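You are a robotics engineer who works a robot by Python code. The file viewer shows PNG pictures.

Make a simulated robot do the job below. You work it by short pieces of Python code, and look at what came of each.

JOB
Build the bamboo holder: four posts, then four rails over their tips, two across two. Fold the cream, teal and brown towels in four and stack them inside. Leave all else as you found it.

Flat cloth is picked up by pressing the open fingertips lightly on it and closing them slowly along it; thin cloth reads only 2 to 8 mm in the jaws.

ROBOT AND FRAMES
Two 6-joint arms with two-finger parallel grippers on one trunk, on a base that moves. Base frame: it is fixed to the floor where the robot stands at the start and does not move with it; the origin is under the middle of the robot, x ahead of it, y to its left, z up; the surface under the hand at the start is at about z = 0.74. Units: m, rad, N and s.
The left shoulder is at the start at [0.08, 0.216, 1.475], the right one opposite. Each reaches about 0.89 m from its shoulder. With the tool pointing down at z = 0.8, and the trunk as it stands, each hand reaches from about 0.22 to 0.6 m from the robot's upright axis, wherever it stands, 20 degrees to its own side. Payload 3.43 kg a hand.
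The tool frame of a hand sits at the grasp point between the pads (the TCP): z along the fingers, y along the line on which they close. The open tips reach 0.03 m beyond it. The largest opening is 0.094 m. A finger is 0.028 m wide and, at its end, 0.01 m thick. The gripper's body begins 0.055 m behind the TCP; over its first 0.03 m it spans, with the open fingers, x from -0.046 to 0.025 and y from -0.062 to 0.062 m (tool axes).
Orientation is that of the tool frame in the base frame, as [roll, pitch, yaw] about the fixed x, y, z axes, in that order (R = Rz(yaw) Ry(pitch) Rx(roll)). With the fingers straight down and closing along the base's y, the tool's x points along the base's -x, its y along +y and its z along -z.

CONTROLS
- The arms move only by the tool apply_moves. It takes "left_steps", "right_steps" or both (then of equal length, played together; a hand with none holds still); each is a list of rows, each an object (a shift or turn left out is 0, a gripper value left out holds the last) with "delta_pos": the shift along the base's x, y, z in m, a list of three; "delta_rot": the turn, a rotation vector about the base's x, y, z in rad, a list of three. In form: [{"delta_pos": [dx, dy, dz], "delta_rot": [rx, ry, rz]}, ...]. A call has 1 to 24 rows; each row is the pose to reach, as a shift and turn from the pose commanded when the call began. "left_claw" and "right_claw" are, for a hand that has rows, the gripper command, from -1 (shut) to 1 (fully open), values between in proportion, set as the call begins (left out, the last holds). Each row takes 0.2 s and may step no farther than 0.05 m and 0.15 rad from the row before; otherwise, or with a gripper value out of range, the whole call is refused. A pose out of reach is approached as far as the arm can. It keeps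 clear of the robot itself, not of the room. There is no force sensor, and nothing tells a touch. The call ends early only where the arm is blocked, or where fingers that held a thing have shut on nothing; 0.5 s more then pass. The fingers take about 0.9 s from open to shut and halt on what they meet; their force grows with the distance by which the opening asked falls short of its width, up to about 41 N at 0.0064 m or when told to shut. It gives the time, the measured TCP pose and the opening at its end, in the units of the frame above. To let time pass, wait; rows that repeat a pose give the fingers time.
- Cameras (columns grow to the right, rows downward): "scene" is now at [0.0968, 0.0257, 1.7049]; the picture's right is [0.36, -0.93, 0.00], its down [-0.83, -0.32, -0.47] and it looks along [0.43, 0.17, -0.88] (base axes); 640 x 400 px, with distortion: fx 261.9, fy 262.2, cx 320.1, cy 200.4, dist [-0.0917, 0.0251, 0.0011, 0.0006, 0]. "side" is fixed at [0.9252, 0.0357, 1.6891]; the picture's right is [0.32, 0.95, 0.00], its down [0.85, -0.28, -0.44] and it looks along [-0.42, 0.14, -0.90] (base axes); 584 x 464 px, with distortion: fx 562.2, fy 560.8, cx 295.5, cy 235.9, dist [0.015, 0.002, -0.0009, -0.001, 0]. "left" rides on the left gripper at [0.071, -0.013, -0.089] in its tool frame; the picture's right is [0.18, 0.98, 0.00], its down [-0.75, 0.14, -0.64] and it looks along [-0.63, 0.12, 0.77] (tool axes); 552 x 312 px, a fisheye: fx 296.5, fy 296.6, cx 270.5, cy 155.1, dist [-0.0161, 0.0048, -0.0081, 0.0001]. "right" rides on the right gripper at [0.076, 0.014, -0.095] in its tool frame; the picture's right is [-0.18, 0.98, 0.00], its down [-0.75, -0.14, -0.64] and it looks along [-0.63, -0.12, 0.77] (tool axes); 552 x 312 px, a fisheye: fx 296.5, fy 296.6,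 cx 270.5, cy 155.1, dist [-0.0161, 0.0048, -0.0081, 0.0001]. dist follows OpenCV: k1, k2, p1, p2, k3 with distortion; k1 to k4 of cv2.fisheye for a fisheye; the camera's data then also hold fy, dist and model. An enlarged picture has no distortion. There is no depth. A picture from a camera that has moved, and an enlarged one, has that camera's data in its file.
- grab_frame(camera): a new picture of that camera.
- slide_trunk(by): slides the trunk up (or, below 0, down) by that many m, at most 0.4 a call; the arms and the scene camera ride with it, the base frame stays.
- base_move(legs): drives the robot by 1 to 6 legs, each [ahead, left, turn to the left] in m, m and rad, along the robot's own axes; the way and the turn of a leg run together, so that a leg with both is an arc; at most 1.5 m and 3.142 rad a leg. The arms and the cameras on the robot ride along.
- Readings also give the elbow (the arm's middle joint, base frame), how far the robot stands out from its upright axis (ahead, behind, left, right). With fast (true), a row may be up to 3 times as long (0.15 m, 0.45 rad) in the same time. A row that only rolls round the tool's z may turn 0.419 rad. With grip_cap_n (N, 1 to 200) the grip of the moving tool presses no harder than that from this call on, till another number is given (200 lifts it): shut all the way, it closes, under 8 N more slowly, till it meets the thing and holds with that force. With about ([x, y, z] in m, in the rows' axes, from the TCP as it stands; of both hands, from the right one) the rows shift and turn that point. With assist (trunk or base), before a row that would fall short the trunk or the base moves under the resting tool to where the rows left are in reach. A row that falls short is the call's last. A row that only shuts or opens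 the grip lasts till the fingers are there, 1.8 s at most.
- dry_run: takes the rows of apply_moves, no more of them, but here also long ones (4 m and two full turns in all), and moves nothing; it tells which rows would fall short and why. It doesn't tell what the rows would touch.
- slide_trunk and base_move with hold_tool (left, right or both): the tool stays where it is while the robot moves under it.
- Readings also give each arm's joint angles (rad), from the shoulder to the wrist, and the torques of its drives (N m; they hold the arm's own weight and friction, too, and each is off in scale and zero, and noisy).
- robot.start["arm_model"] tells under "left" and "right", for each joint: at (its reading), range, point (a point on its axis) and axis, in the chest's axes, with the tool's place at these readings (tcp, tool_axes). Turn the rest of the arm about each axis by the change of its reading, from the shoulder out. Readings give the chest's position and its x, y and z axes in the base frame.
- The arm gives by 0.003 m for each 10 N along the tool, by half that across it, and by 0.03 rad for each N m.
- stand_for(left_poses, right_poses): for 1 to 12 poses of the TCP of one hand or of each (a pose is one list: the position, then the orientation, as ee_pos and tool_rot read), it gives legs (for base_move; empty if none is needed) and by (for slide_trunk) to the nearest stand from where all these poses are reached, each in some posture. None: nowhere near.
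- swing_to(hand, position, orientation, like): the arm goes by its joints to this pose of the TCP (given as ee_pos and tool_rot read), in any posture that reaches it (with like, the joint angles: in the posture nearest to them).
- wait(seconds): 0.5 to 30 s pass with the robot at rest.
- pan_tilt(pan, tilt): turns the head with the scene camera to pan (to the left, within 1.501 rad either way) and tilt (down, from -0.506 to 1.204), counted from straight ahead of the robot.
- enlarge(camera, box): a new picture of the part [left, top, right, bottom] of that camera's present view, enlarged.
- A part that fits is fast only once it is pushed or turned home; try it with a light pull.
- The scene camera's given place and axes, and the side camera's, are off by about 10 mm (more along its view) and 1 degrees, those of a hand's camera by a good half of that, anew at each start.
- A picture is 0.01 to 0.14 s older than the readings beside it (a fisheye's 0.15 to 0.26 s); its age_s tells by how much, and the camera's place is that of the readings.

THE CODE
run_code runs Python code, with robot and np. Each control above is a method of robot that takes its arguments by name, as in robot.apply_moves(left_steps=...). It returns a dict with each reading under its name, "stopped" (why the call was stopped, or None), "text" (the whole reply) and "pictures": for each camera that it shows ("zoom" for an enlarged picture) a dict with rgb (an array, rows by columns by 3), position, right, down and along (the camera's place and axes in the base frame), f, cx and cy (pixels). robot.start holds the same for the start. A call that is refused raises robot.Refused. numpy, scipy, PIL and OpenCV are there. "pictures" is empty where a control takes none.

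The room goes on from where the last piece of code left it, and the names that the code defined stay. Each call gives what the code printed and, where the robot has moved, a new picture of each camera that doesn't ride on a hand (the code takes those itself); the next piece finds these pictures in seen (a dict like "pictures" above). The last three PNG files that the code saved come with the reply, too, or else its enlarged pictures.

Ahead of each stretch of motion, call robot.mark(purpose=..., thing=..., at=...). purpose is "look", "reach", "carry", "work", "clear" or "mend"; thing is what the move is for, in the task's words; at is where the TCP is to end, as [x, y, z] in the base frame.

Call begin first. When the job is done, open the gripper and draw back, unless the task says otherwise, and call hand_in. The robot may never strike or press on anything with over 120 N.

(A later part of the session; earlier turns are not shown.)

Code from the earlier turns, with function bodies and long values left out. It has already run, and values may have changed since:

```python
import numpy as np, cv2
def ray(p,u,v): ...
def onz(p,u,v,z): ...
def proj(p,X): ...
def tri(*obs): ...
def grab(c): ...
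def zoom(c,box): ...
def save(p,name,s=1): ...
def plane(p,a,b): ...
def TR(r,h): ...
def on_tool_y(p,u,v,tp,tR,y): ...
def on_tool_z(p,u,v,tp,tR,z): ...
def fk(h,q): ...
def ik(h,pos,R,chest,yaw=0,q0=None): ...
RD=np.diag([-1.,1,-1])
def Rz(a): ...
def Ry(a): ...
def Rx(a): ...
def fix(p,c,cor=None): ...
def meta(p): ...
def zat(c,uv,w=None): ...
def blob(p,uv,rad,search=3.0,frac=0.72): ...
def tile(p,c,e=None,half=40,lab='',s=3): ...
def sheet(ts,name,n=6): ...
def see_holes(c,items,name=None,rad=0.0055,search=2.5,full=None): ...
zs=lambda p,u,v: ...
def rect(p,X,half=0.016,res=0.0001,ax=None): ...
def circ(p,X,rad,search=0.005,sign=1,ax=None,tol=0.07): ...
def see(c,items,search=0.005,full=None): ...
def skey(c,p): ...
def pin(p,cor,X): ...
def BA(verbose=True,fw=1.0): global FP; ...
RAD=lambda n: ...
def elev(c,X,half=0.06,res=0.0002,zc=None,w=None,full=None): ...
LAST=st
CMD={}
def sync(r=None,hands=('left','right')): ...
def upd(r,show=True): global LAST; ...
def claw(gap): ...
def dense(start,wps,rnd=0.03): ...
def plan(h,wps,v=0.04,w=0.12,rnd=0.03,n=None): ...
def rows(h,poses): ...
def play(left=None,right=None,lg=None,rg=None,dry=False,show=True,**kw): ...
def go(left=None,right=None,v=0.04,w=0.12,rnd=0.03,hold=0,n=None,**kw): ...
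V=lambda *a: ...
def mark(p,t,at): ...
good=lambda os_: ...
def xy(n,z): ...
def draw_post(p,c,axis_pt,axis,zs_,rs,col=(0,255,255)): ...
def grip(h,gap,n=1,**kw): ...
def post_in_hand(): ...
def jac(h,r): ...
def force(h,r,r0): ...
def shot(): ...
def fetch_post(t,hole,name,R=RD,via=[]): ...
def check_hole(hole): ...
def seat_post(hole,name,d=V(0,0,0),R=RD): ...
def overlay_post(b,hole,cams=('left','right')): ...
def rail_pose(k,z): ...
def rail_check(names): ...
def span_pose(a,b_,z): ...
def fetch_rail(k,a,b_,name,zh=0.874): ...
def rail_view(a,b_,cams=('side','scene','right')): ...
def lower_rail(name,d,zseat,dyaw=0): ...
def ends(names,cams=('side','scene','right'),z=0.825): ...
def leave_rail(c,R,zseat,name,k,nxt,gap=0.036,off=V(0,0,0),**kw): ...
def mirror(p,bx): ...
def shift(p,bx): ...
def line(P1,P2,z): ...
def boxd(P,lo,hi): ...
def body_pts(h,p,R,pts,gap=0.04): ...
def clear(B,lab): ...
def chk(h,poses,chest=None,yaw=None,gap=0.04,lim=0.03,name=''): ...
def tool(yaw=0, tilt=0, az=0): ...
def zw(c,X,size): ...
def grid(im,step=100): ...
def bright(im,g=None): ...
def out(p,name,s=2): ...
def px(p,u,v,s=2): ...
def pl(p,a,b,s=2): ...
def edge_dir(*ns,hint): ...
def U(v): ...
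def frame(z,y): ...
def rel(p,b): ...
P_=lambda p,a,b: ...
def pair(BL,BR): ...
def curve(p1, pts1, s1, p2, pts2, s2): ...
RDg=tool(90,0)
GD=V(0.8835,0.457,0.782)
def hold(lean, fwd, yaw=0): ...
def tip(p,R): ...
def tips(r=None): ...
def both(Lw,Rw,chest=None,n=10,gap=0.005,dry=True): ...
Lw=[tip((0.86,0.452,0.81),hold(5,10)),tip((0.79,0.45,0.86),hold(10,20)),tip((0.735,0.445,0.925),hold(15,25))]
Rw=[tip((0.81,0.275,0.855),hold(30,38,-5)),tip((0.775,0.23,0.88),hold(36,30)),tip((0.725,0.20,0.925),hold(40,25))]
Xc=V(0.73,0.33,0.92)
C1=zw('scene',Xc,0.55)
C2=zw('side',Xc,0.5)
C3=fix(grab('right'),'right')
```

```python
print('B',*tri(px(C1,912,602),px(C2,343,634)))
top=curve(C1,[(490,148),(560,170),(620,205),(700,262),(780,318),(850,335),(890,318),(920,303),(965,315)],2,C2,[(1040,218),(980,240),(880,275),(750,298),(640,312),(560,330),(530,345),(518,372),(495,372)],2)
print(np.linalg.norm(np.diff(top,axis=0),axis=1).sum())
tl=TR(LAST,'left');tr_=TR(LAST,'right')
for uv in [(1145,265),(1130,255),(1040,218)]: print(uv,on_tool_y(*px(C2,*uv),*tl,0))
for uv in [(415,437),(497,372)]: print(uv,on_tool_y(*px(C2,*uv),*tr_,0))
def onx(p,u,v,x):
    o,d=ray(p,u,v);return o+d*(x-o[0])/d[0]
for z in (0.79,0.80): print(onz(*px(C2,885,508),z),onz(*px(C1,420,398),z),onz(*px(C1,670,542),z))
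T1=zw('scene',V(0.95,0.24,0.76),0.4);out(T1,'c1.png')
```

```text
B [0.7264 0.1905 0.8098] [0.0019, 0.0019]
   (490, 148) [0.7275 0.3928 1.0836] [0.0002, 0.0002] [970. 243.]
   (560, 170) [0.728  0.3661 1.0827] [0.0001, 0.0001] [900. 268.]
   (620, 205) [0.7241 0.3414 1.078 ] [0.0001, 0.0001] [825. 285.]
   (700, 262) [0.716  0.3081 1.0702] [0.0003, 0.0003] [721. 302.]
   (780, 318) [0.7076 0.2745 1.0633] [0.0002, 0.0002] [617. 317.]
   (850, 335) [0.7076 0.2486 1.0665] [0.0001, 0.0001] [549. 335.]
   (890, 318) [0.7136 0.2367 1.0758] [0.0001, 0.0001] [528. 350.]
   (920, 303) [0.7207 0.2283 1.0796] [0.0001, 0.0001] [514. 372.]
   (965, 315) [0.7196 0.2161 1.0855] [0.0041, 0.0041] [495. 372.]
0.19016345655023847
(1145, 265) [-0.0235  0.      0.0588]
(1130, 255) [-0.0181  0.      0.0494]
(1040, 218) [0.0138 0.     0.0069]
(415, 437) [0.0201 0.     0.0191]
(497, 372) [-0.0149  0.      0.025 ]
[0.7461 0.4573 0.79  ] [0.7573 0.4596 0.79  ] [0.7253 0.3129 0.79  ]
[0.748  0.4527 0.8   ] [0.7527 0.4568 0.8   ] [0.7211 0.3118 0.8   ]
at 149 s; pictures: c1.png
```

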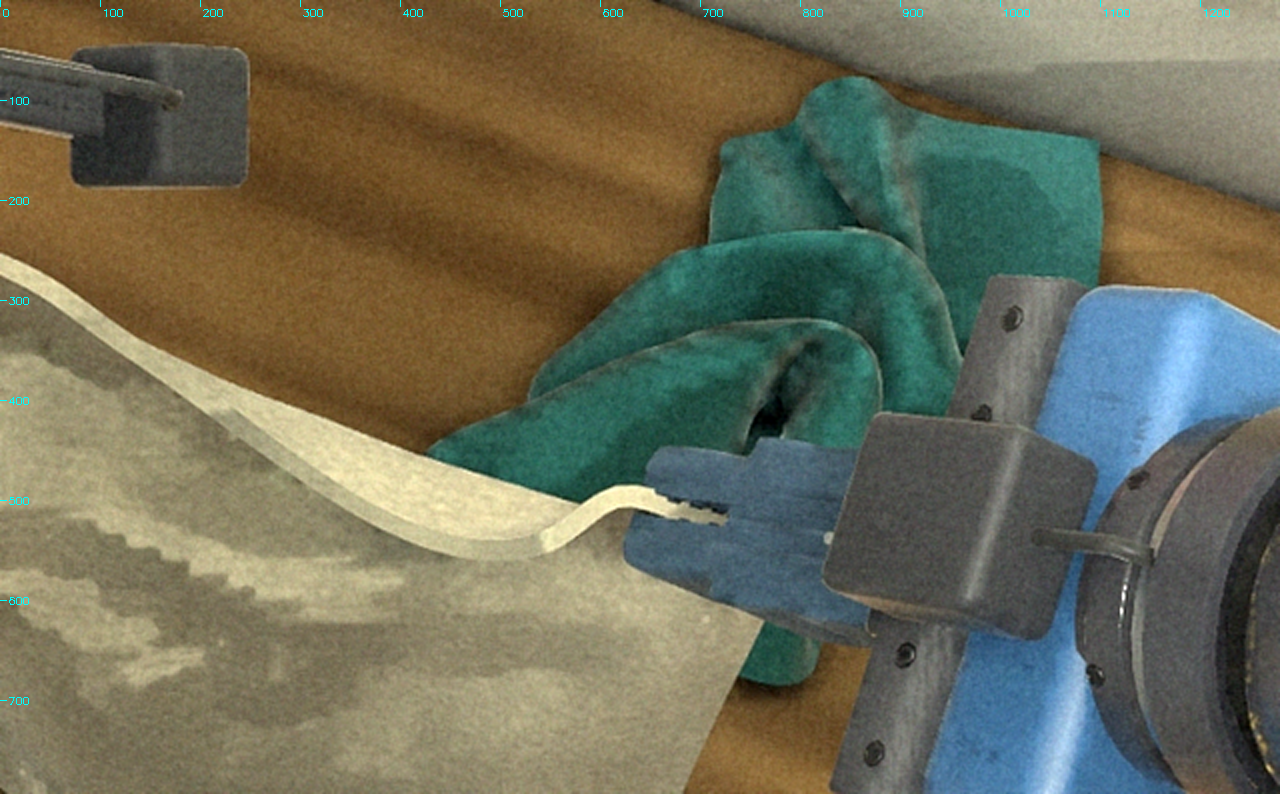

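```python
print('teal tips',onz(*px(T1,770,685),0.75),onz(*px(T1,430,455),0.76))
def drape(pts,yc,d,ll,lr,sk=0.005):
    return [tip((x+sk,yc+d/2,z),hold(a,f)) for (x,z,f),a in zip(pts,ll)],[tip((x-sk,yc-d/2,z),hold(a,f)) for (x,z,f),a in zip(pts,lr)]
P1=[(0.73,1.025,25),(0.755,0.992,22),(0.83,0.925,15),(0.905,0.85,10)]
Lw,Rw=drape(P1,0.368,0.236,[15]*4,[40,40,38,35])
both(Lw,Rw,n=12)
CM=dict(CMD);CMD['left'],CMD['right']=Lw[-1],Rw[-1]
L2,R2=drape([(0.86,0.858,20),(0.80,0.83,32),(0.762,0.78,40),(0.758,0.765,40)],0.368,0.236,[15]*4,[32,30,27,27])
both(L2,R2,dry=False);CMD.update(CM)
```

```text
teal tips [0.8746 0.176  0.75  ] [0.9102 0.2944 0.76  ]
 left ik err 0.000 q end [ 0.04  0.49  0.    1.06 -0.26 -1.37  1.59] {'shelf': (0.007, 'fore')}
 right ik err 0.000 q end [-0.27  0.59  0.    0.78  0.61 -1.12 -1.57] {'shelf': (0.027, 'fore')}
  arms apart 0.108 at 0
every row is in reach
 left ik err 0.000 q end [ 0.07 -0.19  0.    1.49 -0.38 -0.63  1.84] {'shelf': (0.018, 'fore'), 'table': (0.026, 'finger')}
 right ik err 0.000 q end [-0.56 -0.03  0.    1.3   0.2  -0.46 -1.33] {'holder': (0.011, 'cam'), 'table': (0.023, 'finger')}
  arms apart 0.095 at 9
at 149 s; pictures: scene, side
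```

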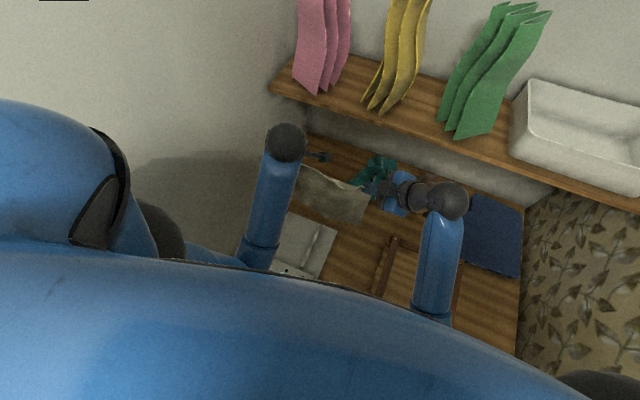

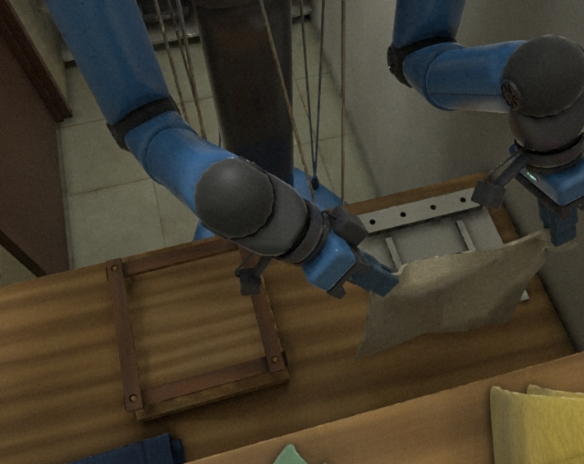

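```python
P1=[(0.732,1.025,25),(0.757,0.992,25),(0.83,0.925,25),(0.905,0.85,25)]
Lw,Rw=drape(P1,0.372,0.236,[15]*4,[40,40,38,35])
if both(Lw,Rw,n=12):
    mark('work','cream towel',Lw[-1][0])
    go(left=Lw,right=Rw,v=0.022,rnd=0.03)
    Xc=V(0.80,0.37,0.76)
    C1=zw('scene',Xc,0.5);C2=zw('side',Xc,0.45)
    out(C1,'c1.png');out(C2,'c2.png')
```

```text
left ik err 0.000 q end [ 0.05  0.31  0.    1.29 -0.27 -1.16  1.64] {}
 right ik err 0.000 q end [-0.3   0.42  0.    1.02  0.59 -0.94 -1.65] {}
  arms apart 0.107 at 0
every row is in reach
t=152.4 stopped: None
  left [0.8977 0.4817 0.8763] [-2.693  0.244 -1.456] gap 0.0028
  right [0.8895 0.2363 0.8729] [-2.621  0.55  -1.279] gap 0.0028
at 153 s; pictures: scene, side, c1.png, c2.png
```

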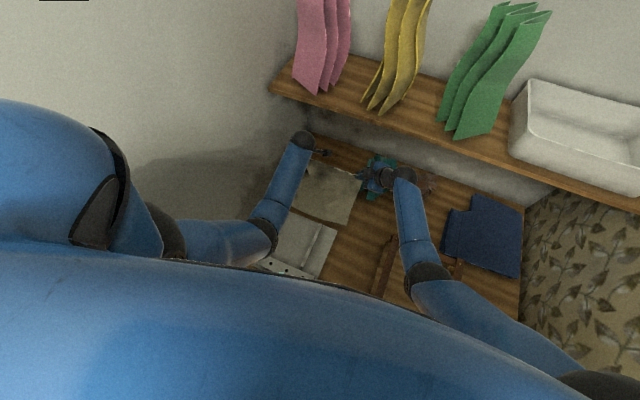

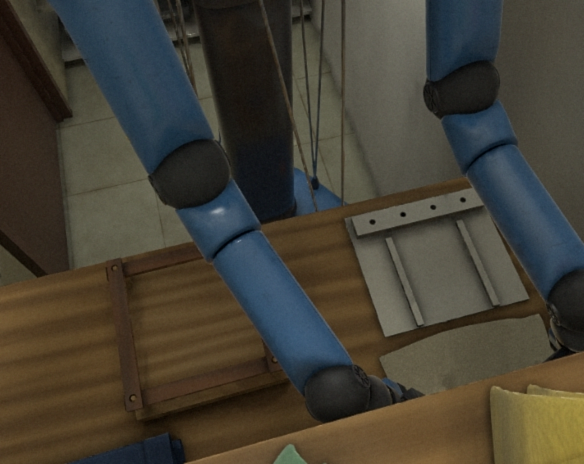

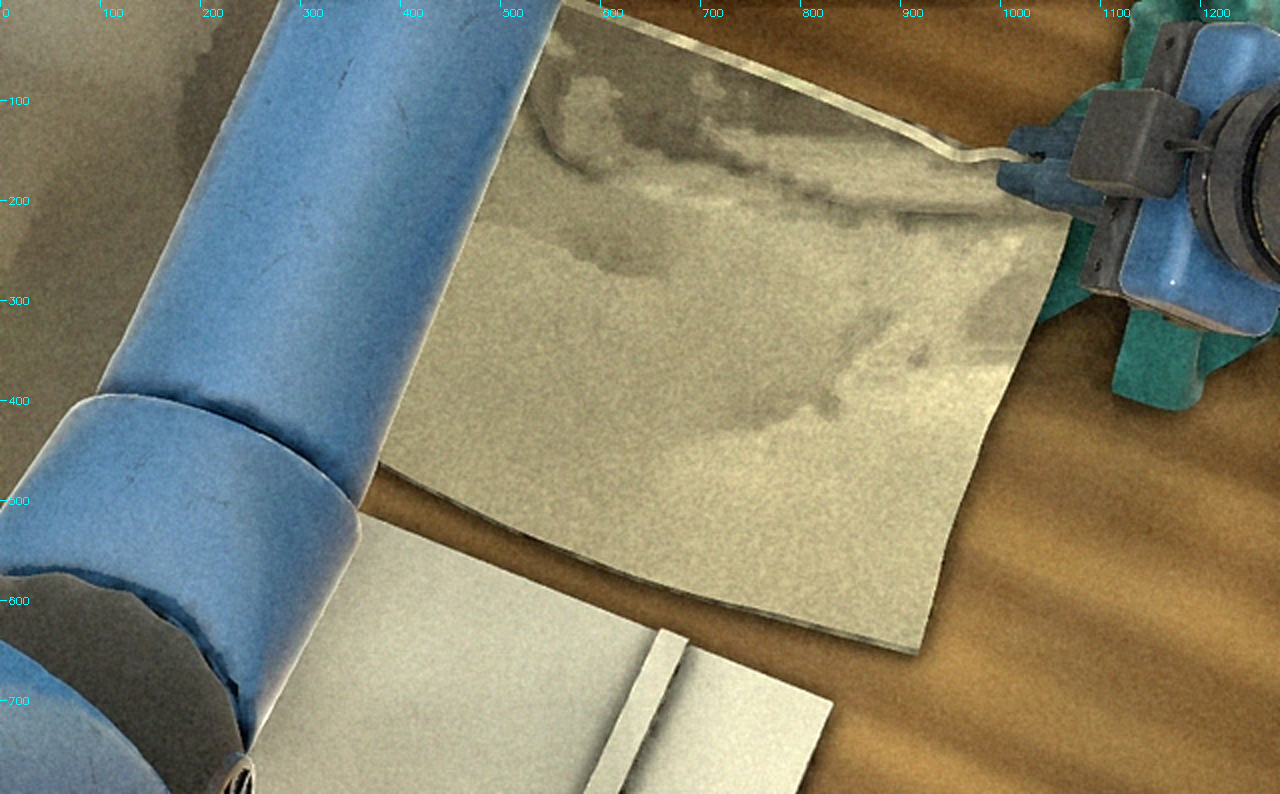

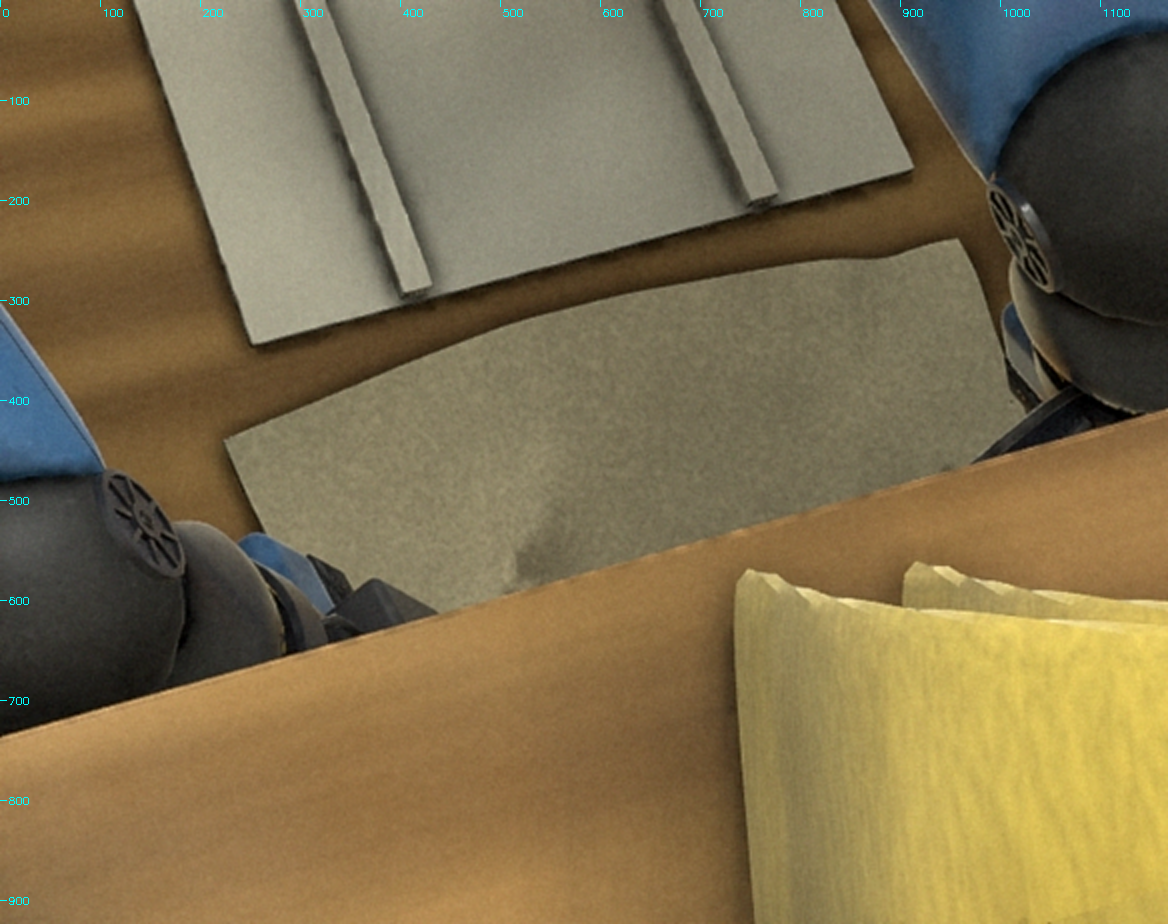

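```python
print('B',*tri(px(C1,919,652),px(C2,224,440)))
for uv in [(224,440),(400,363),(550,314),(700,280),(880,258),(958,240),(1020,410),(262,530)]: print(uv,onz(*px(C2,*uv),0.747))
for uv in [(919,652),(950,530),(990,420),(1040,315)]: print(uv,onz(*px(C1,*uv),0.747))
print(tips())
```

```text
B [0.7432 0.2395 0.7458] [0.0005, 0.0005]
(224, 440) [0.7436 0.2398 0.747 ]
(400, 363) [0.7375 0.3129 0.747 ]
(550, 314) [0.738  0.3739 0.747 ]
(700, 280) [0.7439 0.4332 0.747 ]
(880, 258) [0.7577 0.5018 0.747 ]
(958, 240) [0.7607 0.5333 0.747 ]
(1020, 410) [0.8261 0.5227 0.747 ]
(262, 530) [0.7784 0.2405 0.747 ]
(919, 652) [0.7425 0.239  0.747 ]
(950, 530) [0.7957 0.2426 0.747 ]
(990, 420) [0.8476 0.2415 0.747 ]
(1040, 315) [0.901  0.2358 0.747 ]
{'left': array([0.9099, 0.4897, 0.8501]), 'right': array([0.8999, 0.2536, 0.8507])}
at 153 s; pictures: none, as the robot has not moved
```

```python
L2,R2=drape([(0.865,0.858,28),(0.808,0.832,35),(0.772,0.79,40),(0.763,0.768,40)],0.3735,0.236,[15]*4,[32,30,28,28],sk=0.0075)
if both(L2,R2):
    mark('work','cream towel',L2[-1][0])
    go(left=L2,right=R2,v=0.018,rnd=0.03)
    Xc=V(0.80,0.38,0.76)
    C1=zw('scene',Xc,0.5);C2=zw('side',Xc,0.45);C3=fix(grab('right'),'right');C4=fix(grab('left'),'left')
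    out(C1,'c1.png');out(C2,'c2.png');save(np.vstack([bright(cv2.resize(C3['rgb'],None,fx=2,fy=2)),bright(cv2.resize(C4['rgb'],None,fx=2,fy=2))]),'c3.png')
```

```text
left ik err 0.000 q end [ 0.08 -0.17  0.    1.49 -0.36 -0.64  1.8 ] {'table': (0.029, 'finger')}
 right ik err 0.000 q end [-0.56 -0.03  0.    1.29  0.24 -0.46 -1.37] {'holder': (0.016, 'cam'), 'table': (0.025, 'finger')}
  arms apart 0.096 at 9
every row is in reach
t=155.7 stopped: None
  left [0.7511 0.4831 0.7903] [-2.428  0.204 -1.4  ] gap 0.0028
  right [0.738  0.2416 0.7891] [-2.384  0.367 -1.248] gap 0.0027
at 156 s; pictures: scene, side, c1.png, c2.png, c3.png
```

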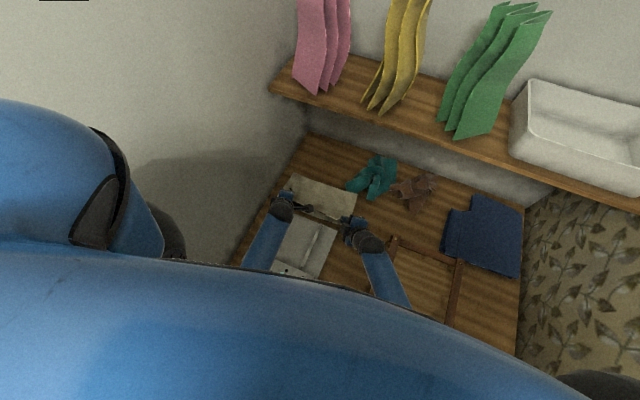

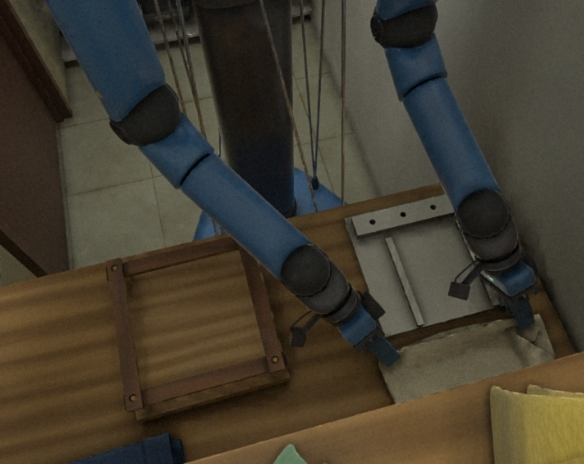

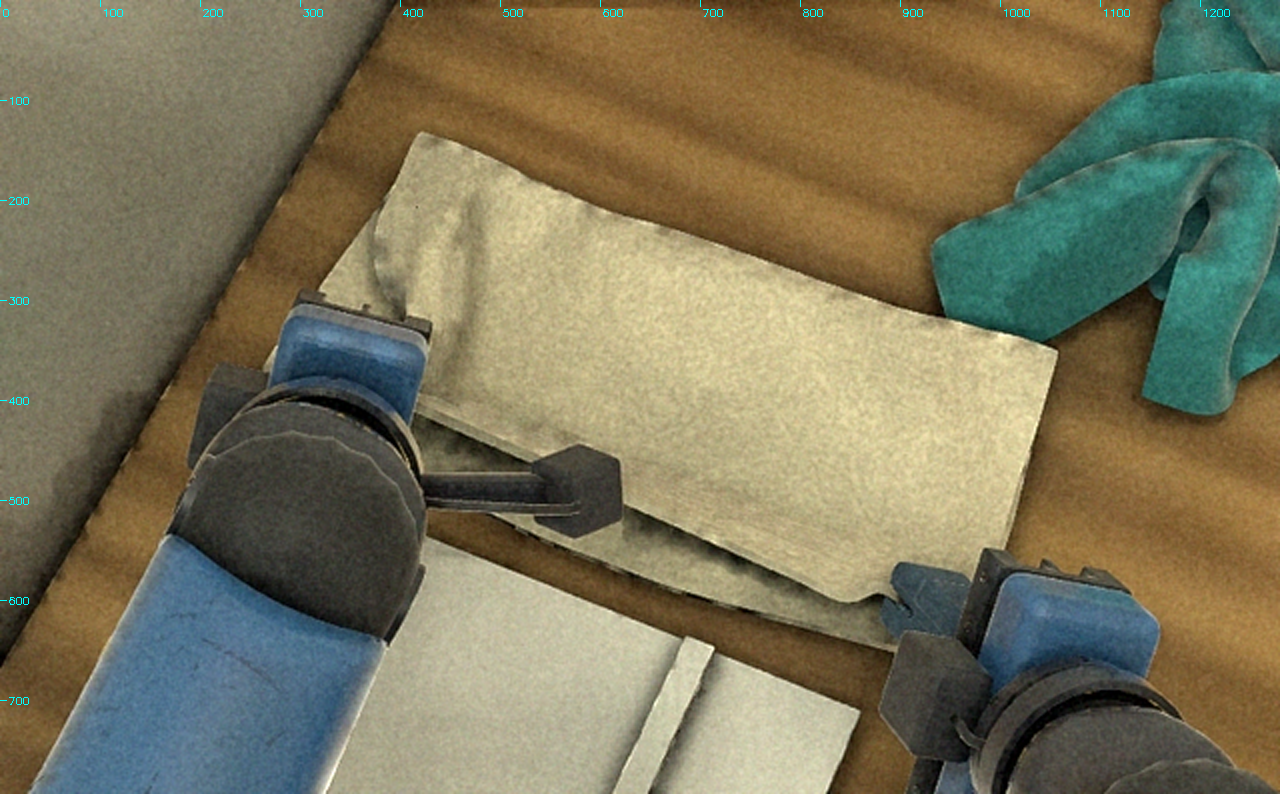

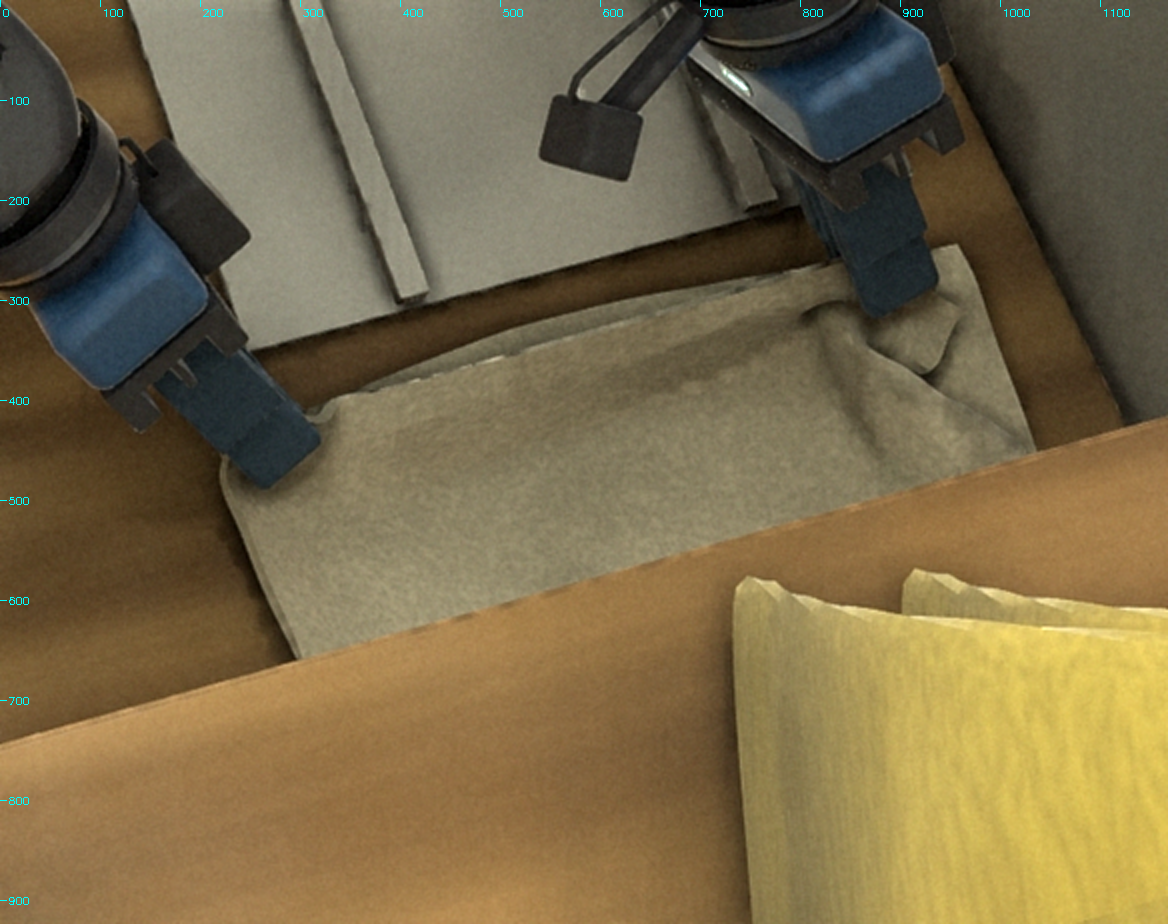

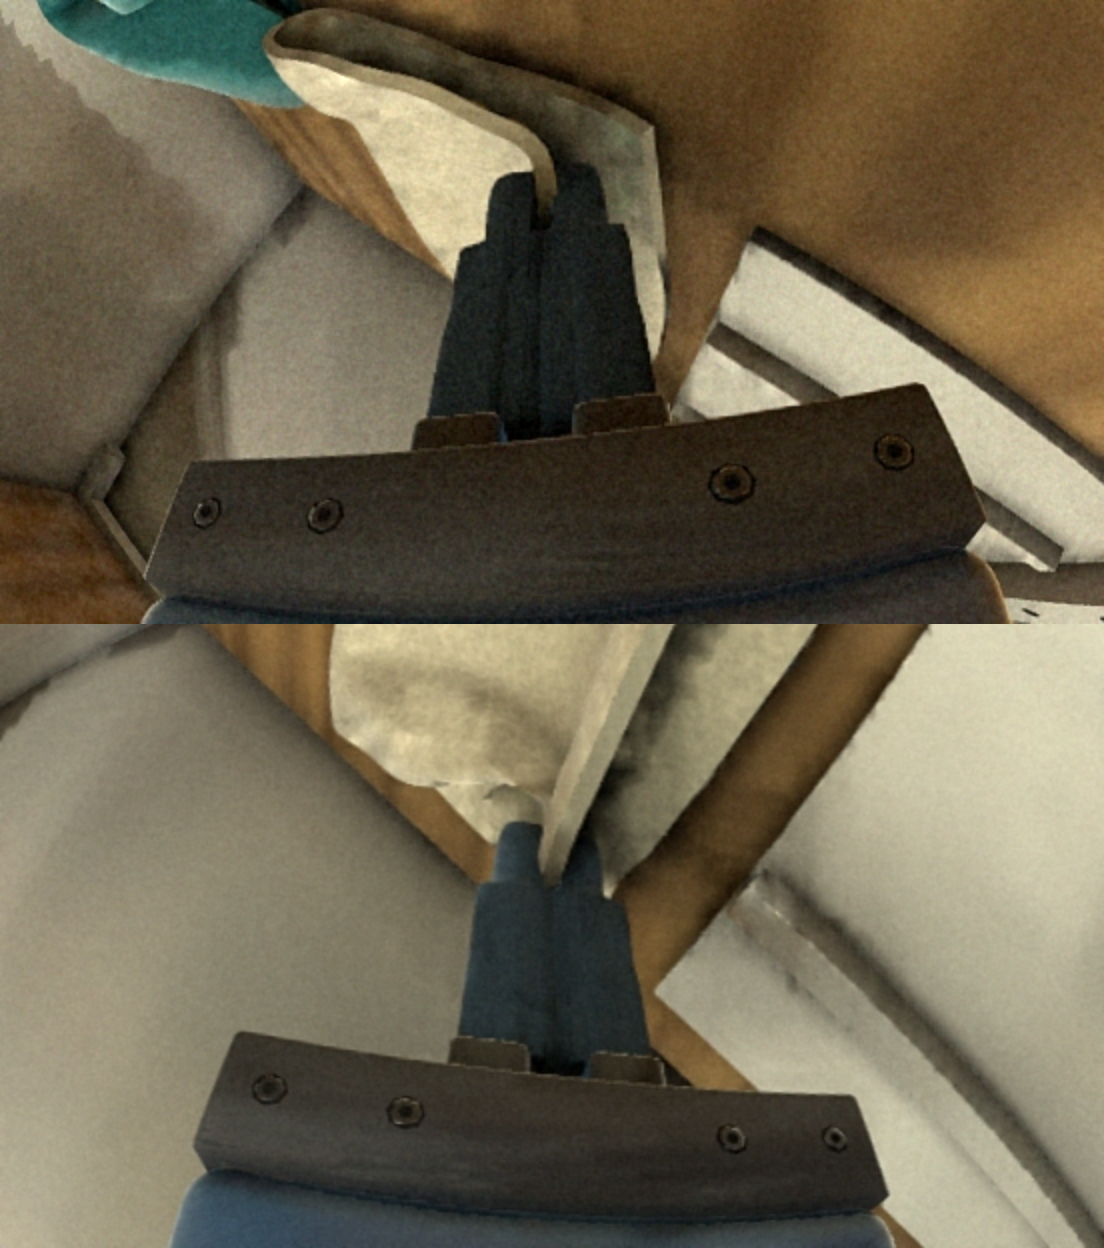

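```python
Xc=V(0.80,0.50,0.76)
C1=zw('scene',Xc,0.2);C2=zw('side',Xc,0.17);C4=zw('left',V(0.79,0.505,0.76),0.12)
out(C1,'c1.png',1.5);out(C2,'c2.png',1.5);out(C4,'c3.png',1.5)
```

```text
at 156 s; pictures: c1.png, c2.png, c3.png
```

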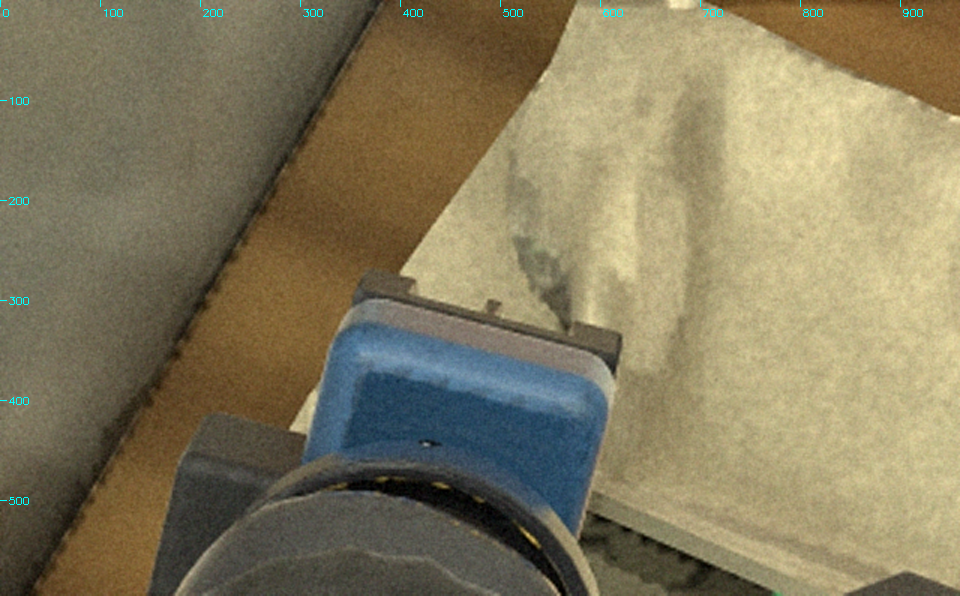

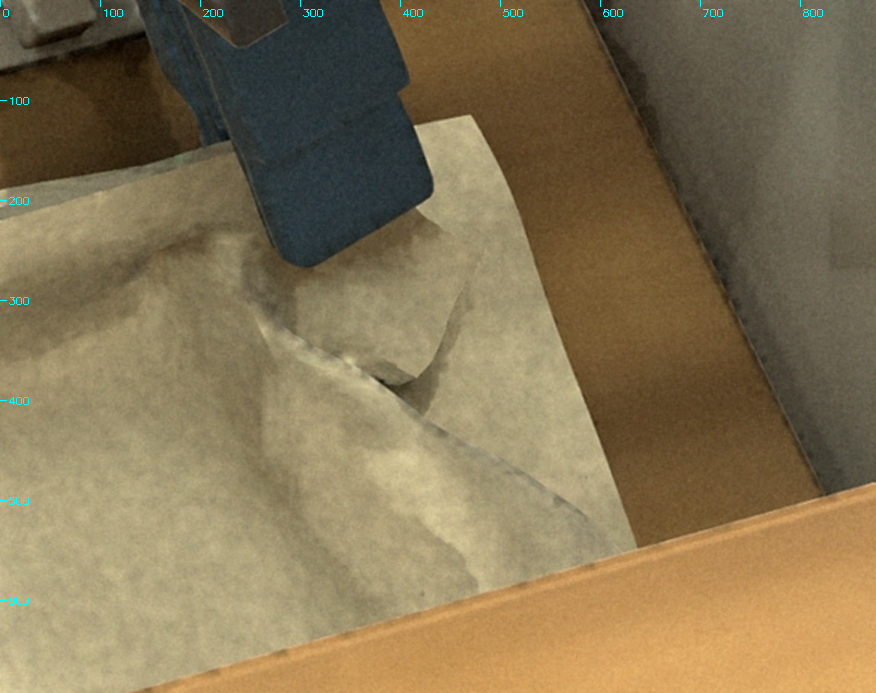

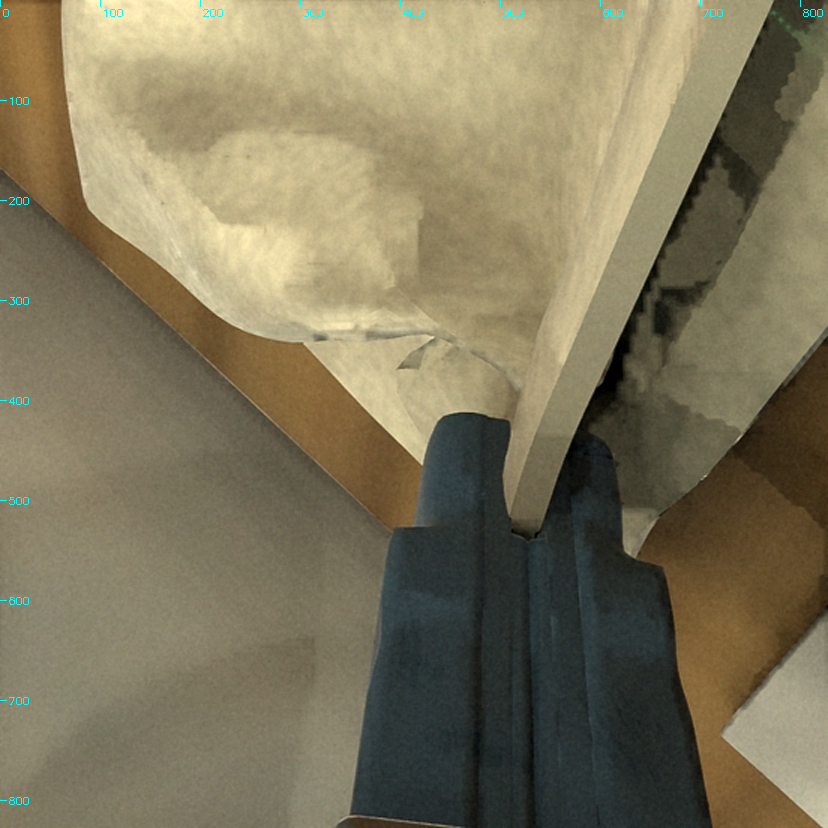

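```python
def swivel(h,piv,ang,shift=V(0,0,0),n=4):
    p,R=CMD[h];return [(piv+Rz(ang*t)@(p-piv)+shift*t,Rz(ang*t)@R) for t in np.linspace(0,1,n+1)[1:]]
p,R=CMD['left'];piv=p+R@V(0.014,0,0.007)
Lw=swivel('left',piv,np.radians(45),V(0.002,0.002,0.003))
if both(Lw,[CMD['right']],n=5):
    mark('work','cream towel',Lw[-1][0])
    go(left=Lw,v=0.02,w=0.14)
    C1=zw('scene',Xc,0.2);C2=zw('side',Xc,0.17);C4=zw('left',V(0.79,0.505,0.76),0.12)
    out(C1,'c1.png',1.5);out(C2,'c2.png',1.5);out(C4,'c3.png',1.5)
```

```text
left ik err 0.000 q end [-0.16  0.04  0.    1.28 -0.77 -1.24  2.85] {'table': (0.029, 'finger')}
 right ik err 0.000 q end [-0.56 -0.02  0.    1.29  0.24 -0.46 -1.37] {'holder': (0.016, 'cam'), 'table': (0.025, 'finger')}
  arms apart 0.067 at 4
every row is in reach
t=157.5 stopped: None
  left [0.7472 0.4772 0.7941] [-2.426  0.204 -0.616] gap 0.0028
  right [0.7383 0.2421 0.7893] [-2.384  0.368 -1.246] gap 0.0027
at 157 s; pictures: scene, side, c1.png, c2.png, c3.png
```

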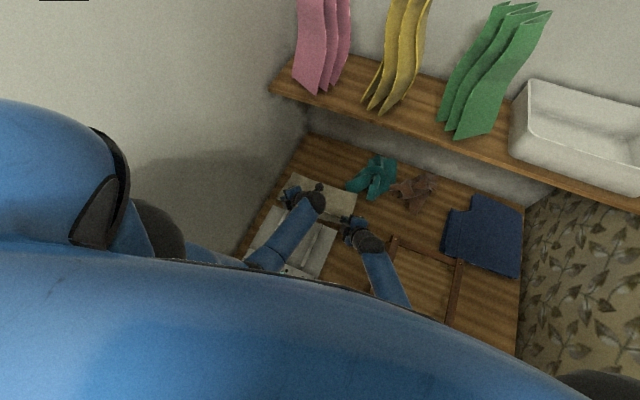

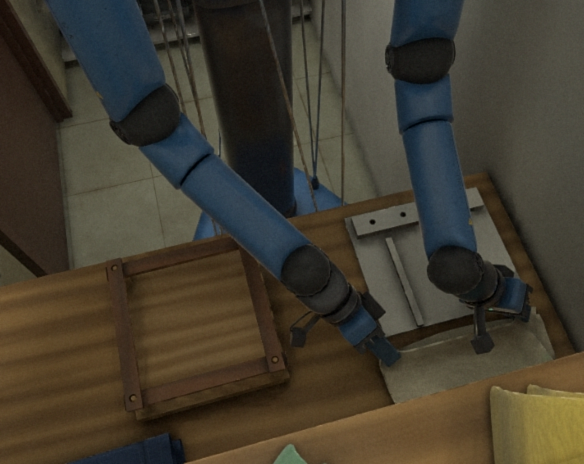

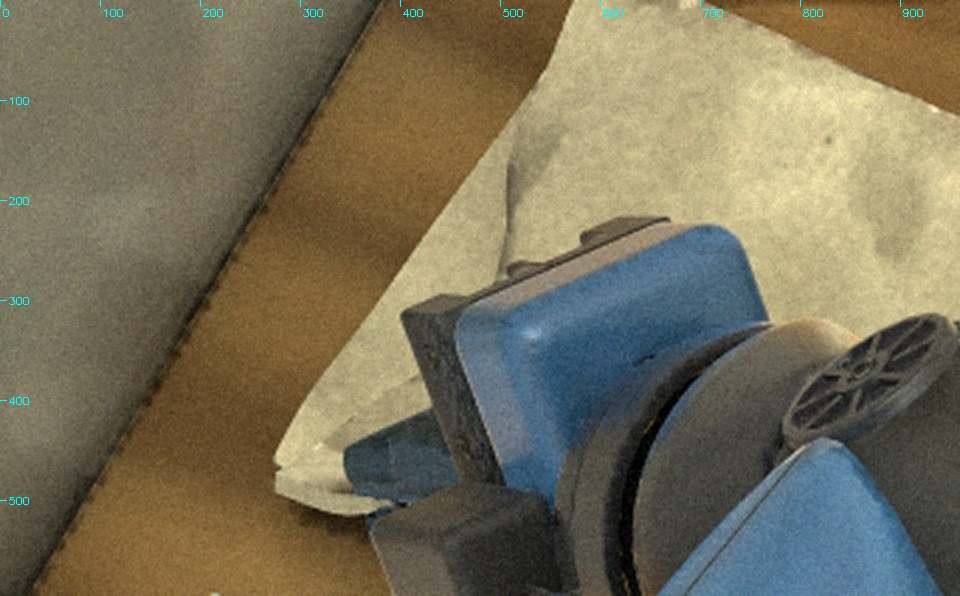

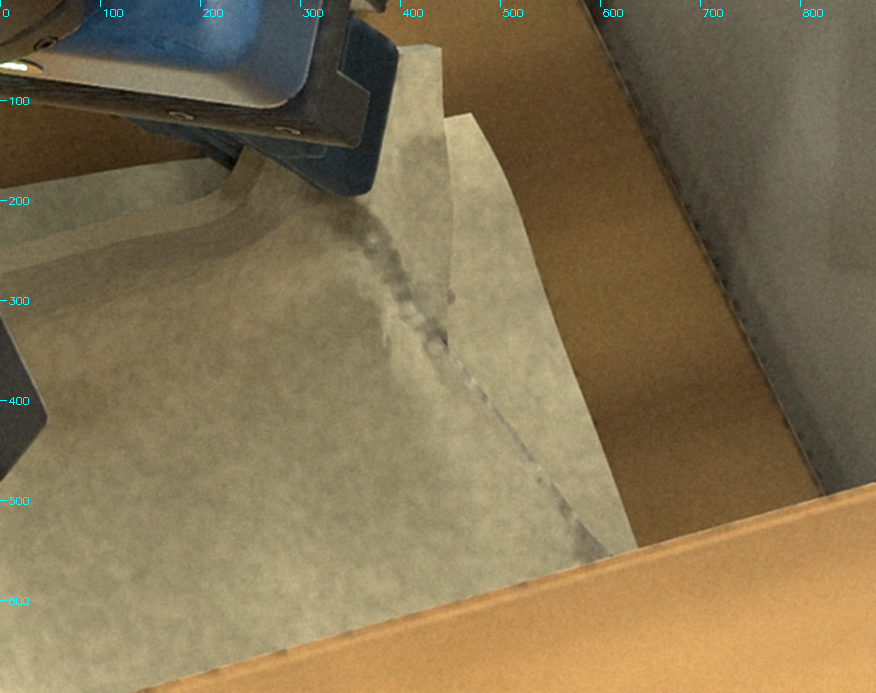

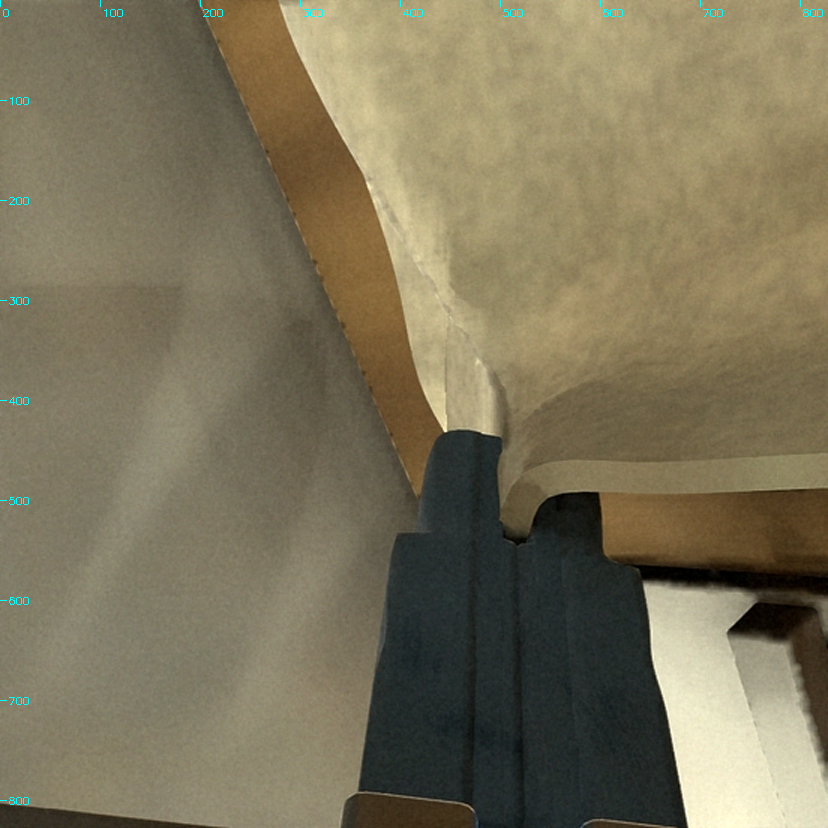

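```python
pl_,Rl=CMD['left'];pr,Rr=CMD['right']
mark('clear','cream towel',pl_+V(-0.05,-0.02,0.1))
Lw=[(pl_-0.045*Rl[:,2],Rl),(V(0.68,0.45,0.93),hold(0,30,10))]
Rw=[(pr+V(-0.028,-0.012,0.035),Rr),(V(0.73,0.23,0.88),tool(45,15)),(V(0.79,0.235,0.86),tool(0,0))]
if both(Lw,Rw,gap=0.03):
    go(left=[CMD['left']],right=[CMD['right']],n=1,lg=0.024,rg=0.024,show=False)
    go(left=Lw,right=Rw,v=0.03,w=0.14)
    Xc=V(0.81,0.38,0.76)
    C1=zw('scene',Xc,0.45);C2=zw('side',Xc,0.42);C3=zw('right',V(0.81,0.28,0.75),0.2)
    out(C1,'c1.png');out(C2,'c2.png');out(C3,'c3.png',1.5)
```

```text
left ik err 0.000 q end [ 0.11 -0.35  0.    2.16 -0.04 -1.29  1.64] {}
 right ik err 0.000 q end [-0.53  0.46  0.    1.08 -0.   -1.54  0.53] {'holder': (0.01, 'cam')}
  arms apart 0.015 at 5
every row is in reach
t=162.4 stopped: None
  left [0.6796 0.4502 0.9306] [-2.613  0.    -1.398] gap 0.0238
  right [0.7896 0.2344 0.8607] [ 3.142 -0.004  3.14 ] gap 0.0237
at 162 s; pictures: scene, side, c1.png, c2.png, c3.png
```

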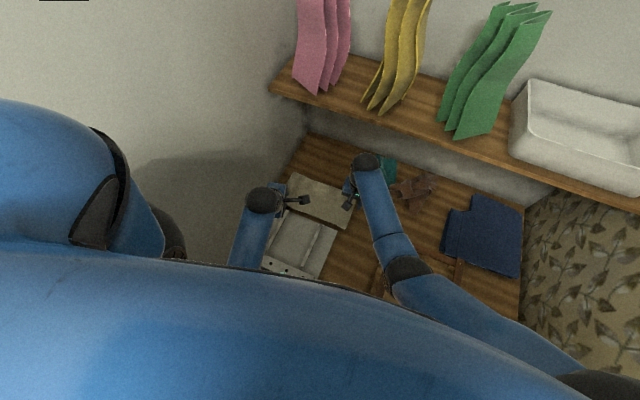

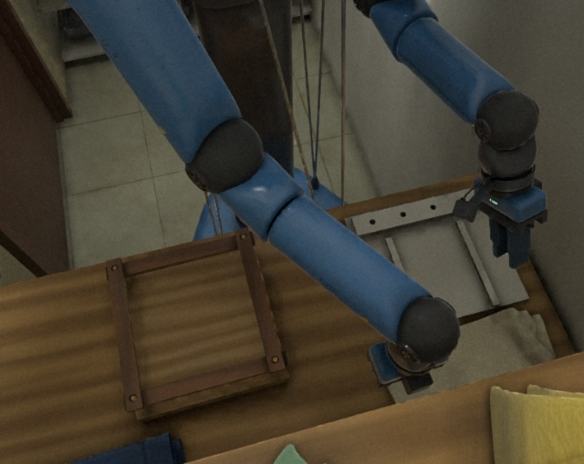

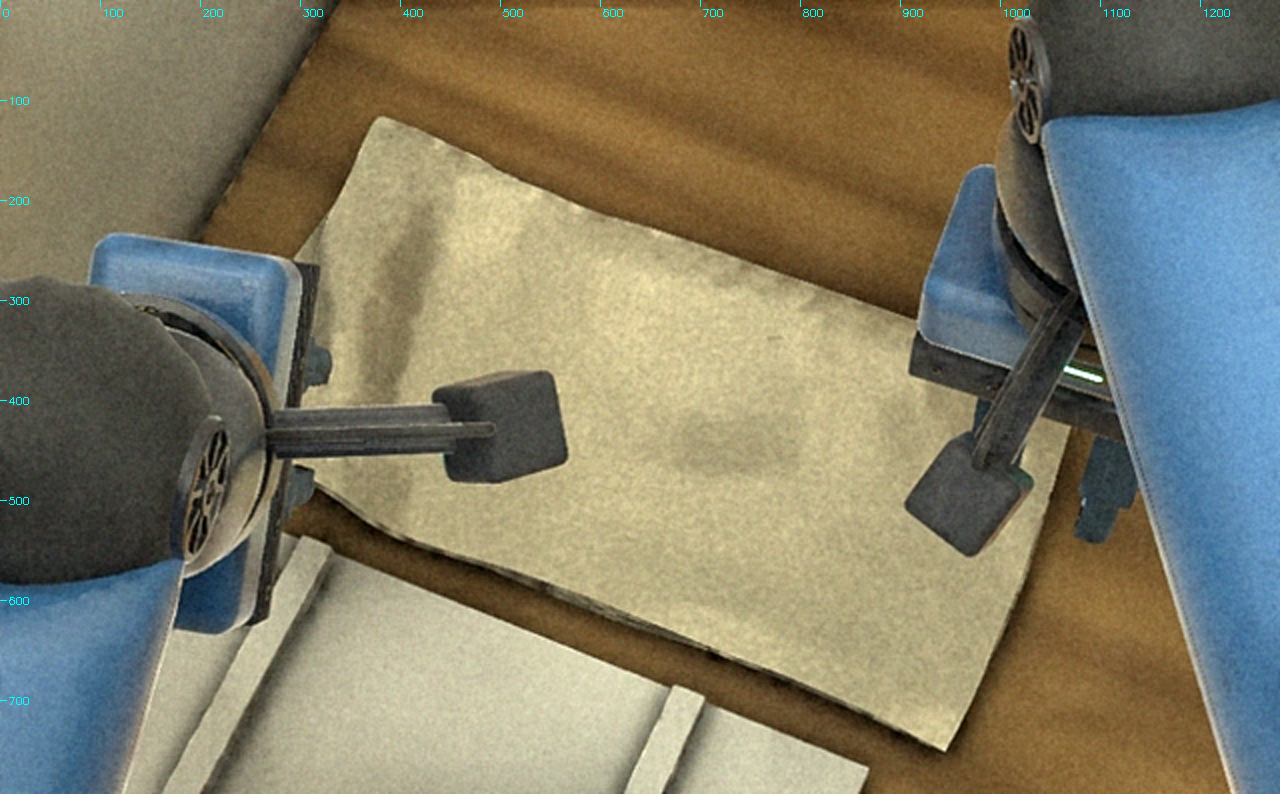

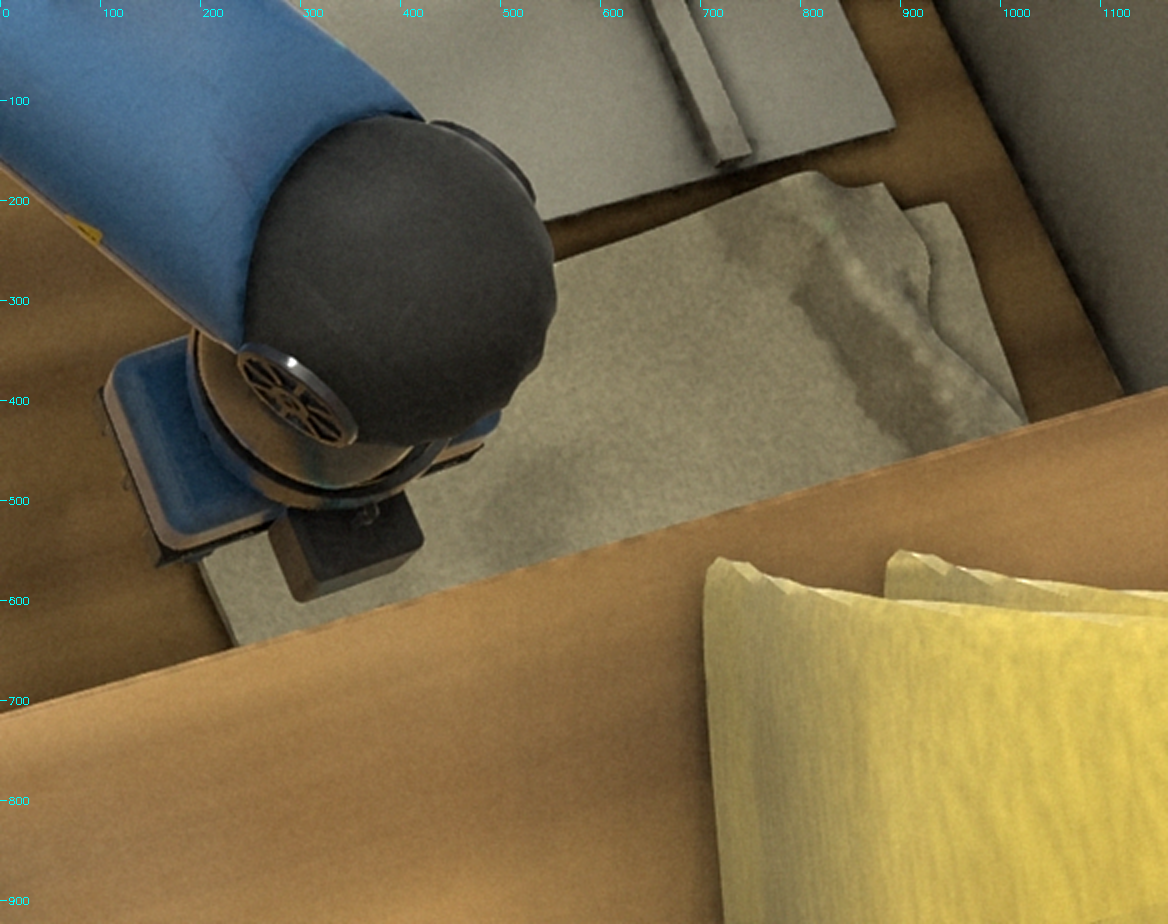

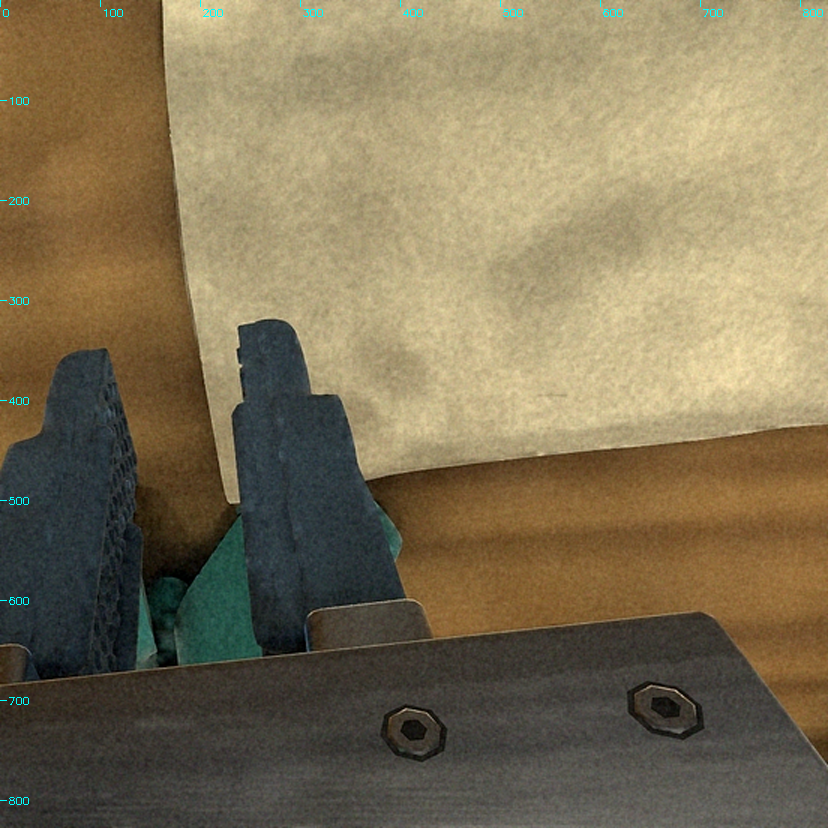

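```python
nearc=onz(*px(C1,946,748),0.750);farc=onz(*px(C3,230,503,1.5),0.756)
print(nearc,farc,[onz(*px(C3,*uv,1.5),0.749) for uv in [(163,10),(172,170),(200,350)]],[onz(*px(C1,*uv),0.75) for uv in [(1000,630),(1050,490),(380,118),(900,315),(600,215),(400,537)]])
def edge_pose(E,inw,gap,tilt,zt,inner):
    # E: point on the cloth's edge; inw: way into the cloth; the inner pad stands 'inner' inside the edge, the outer fingertip at height zt
    a=np.arctan2(inw[1],inw[0]);t=np.radians(tilt)
    R=Rz(a-np.pi/2)@Rx(t)@RD
    c=V(E[0],E[1],0)+inw*(inner-gap/2*np.cos(t));c[2]=zt+(gap/2+0.005)*np.sin(t)
    return tip(c,R)
E=V(0.813,0.2385,0);inw=V(0,1,0)
G0=edge_pose(E,inw,0.062,8,0.741,0.052)
chk('right',[G0,edge_pose(E,inw,0.012,16,0.741,0.045)],V(0.272,0.194,1.37),gap=0.06)
```

```text
[0.7265 0.2411 0.75  ] [0.8796 0.2359 0.756 ] [array([0.7319, 0.2399, 0.749 ]), array([0.7672, 0.2355, 0.749 ]), array([0.8212, 0.2345, 0.749 ])] [array([0.7741, 0.2365, 0.75  ]), array([0.8315, 0.2354, 0.75  ]), array([0.8951, 0.5161, 0.75  ]), array([0.8809, 0.3065, 0.75  ]), array([0.8834, 0.4236, 0.75  ]), array([0.7365, 0.4432, 0.75  ])]
 right ik err 0.000 q end [-0.48  0.54  0.    0.8   0.26 -1.22  0.39] {'table': (0.01, 'finger')}
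at 162 s; pictures: none, as the robot has not moved
```

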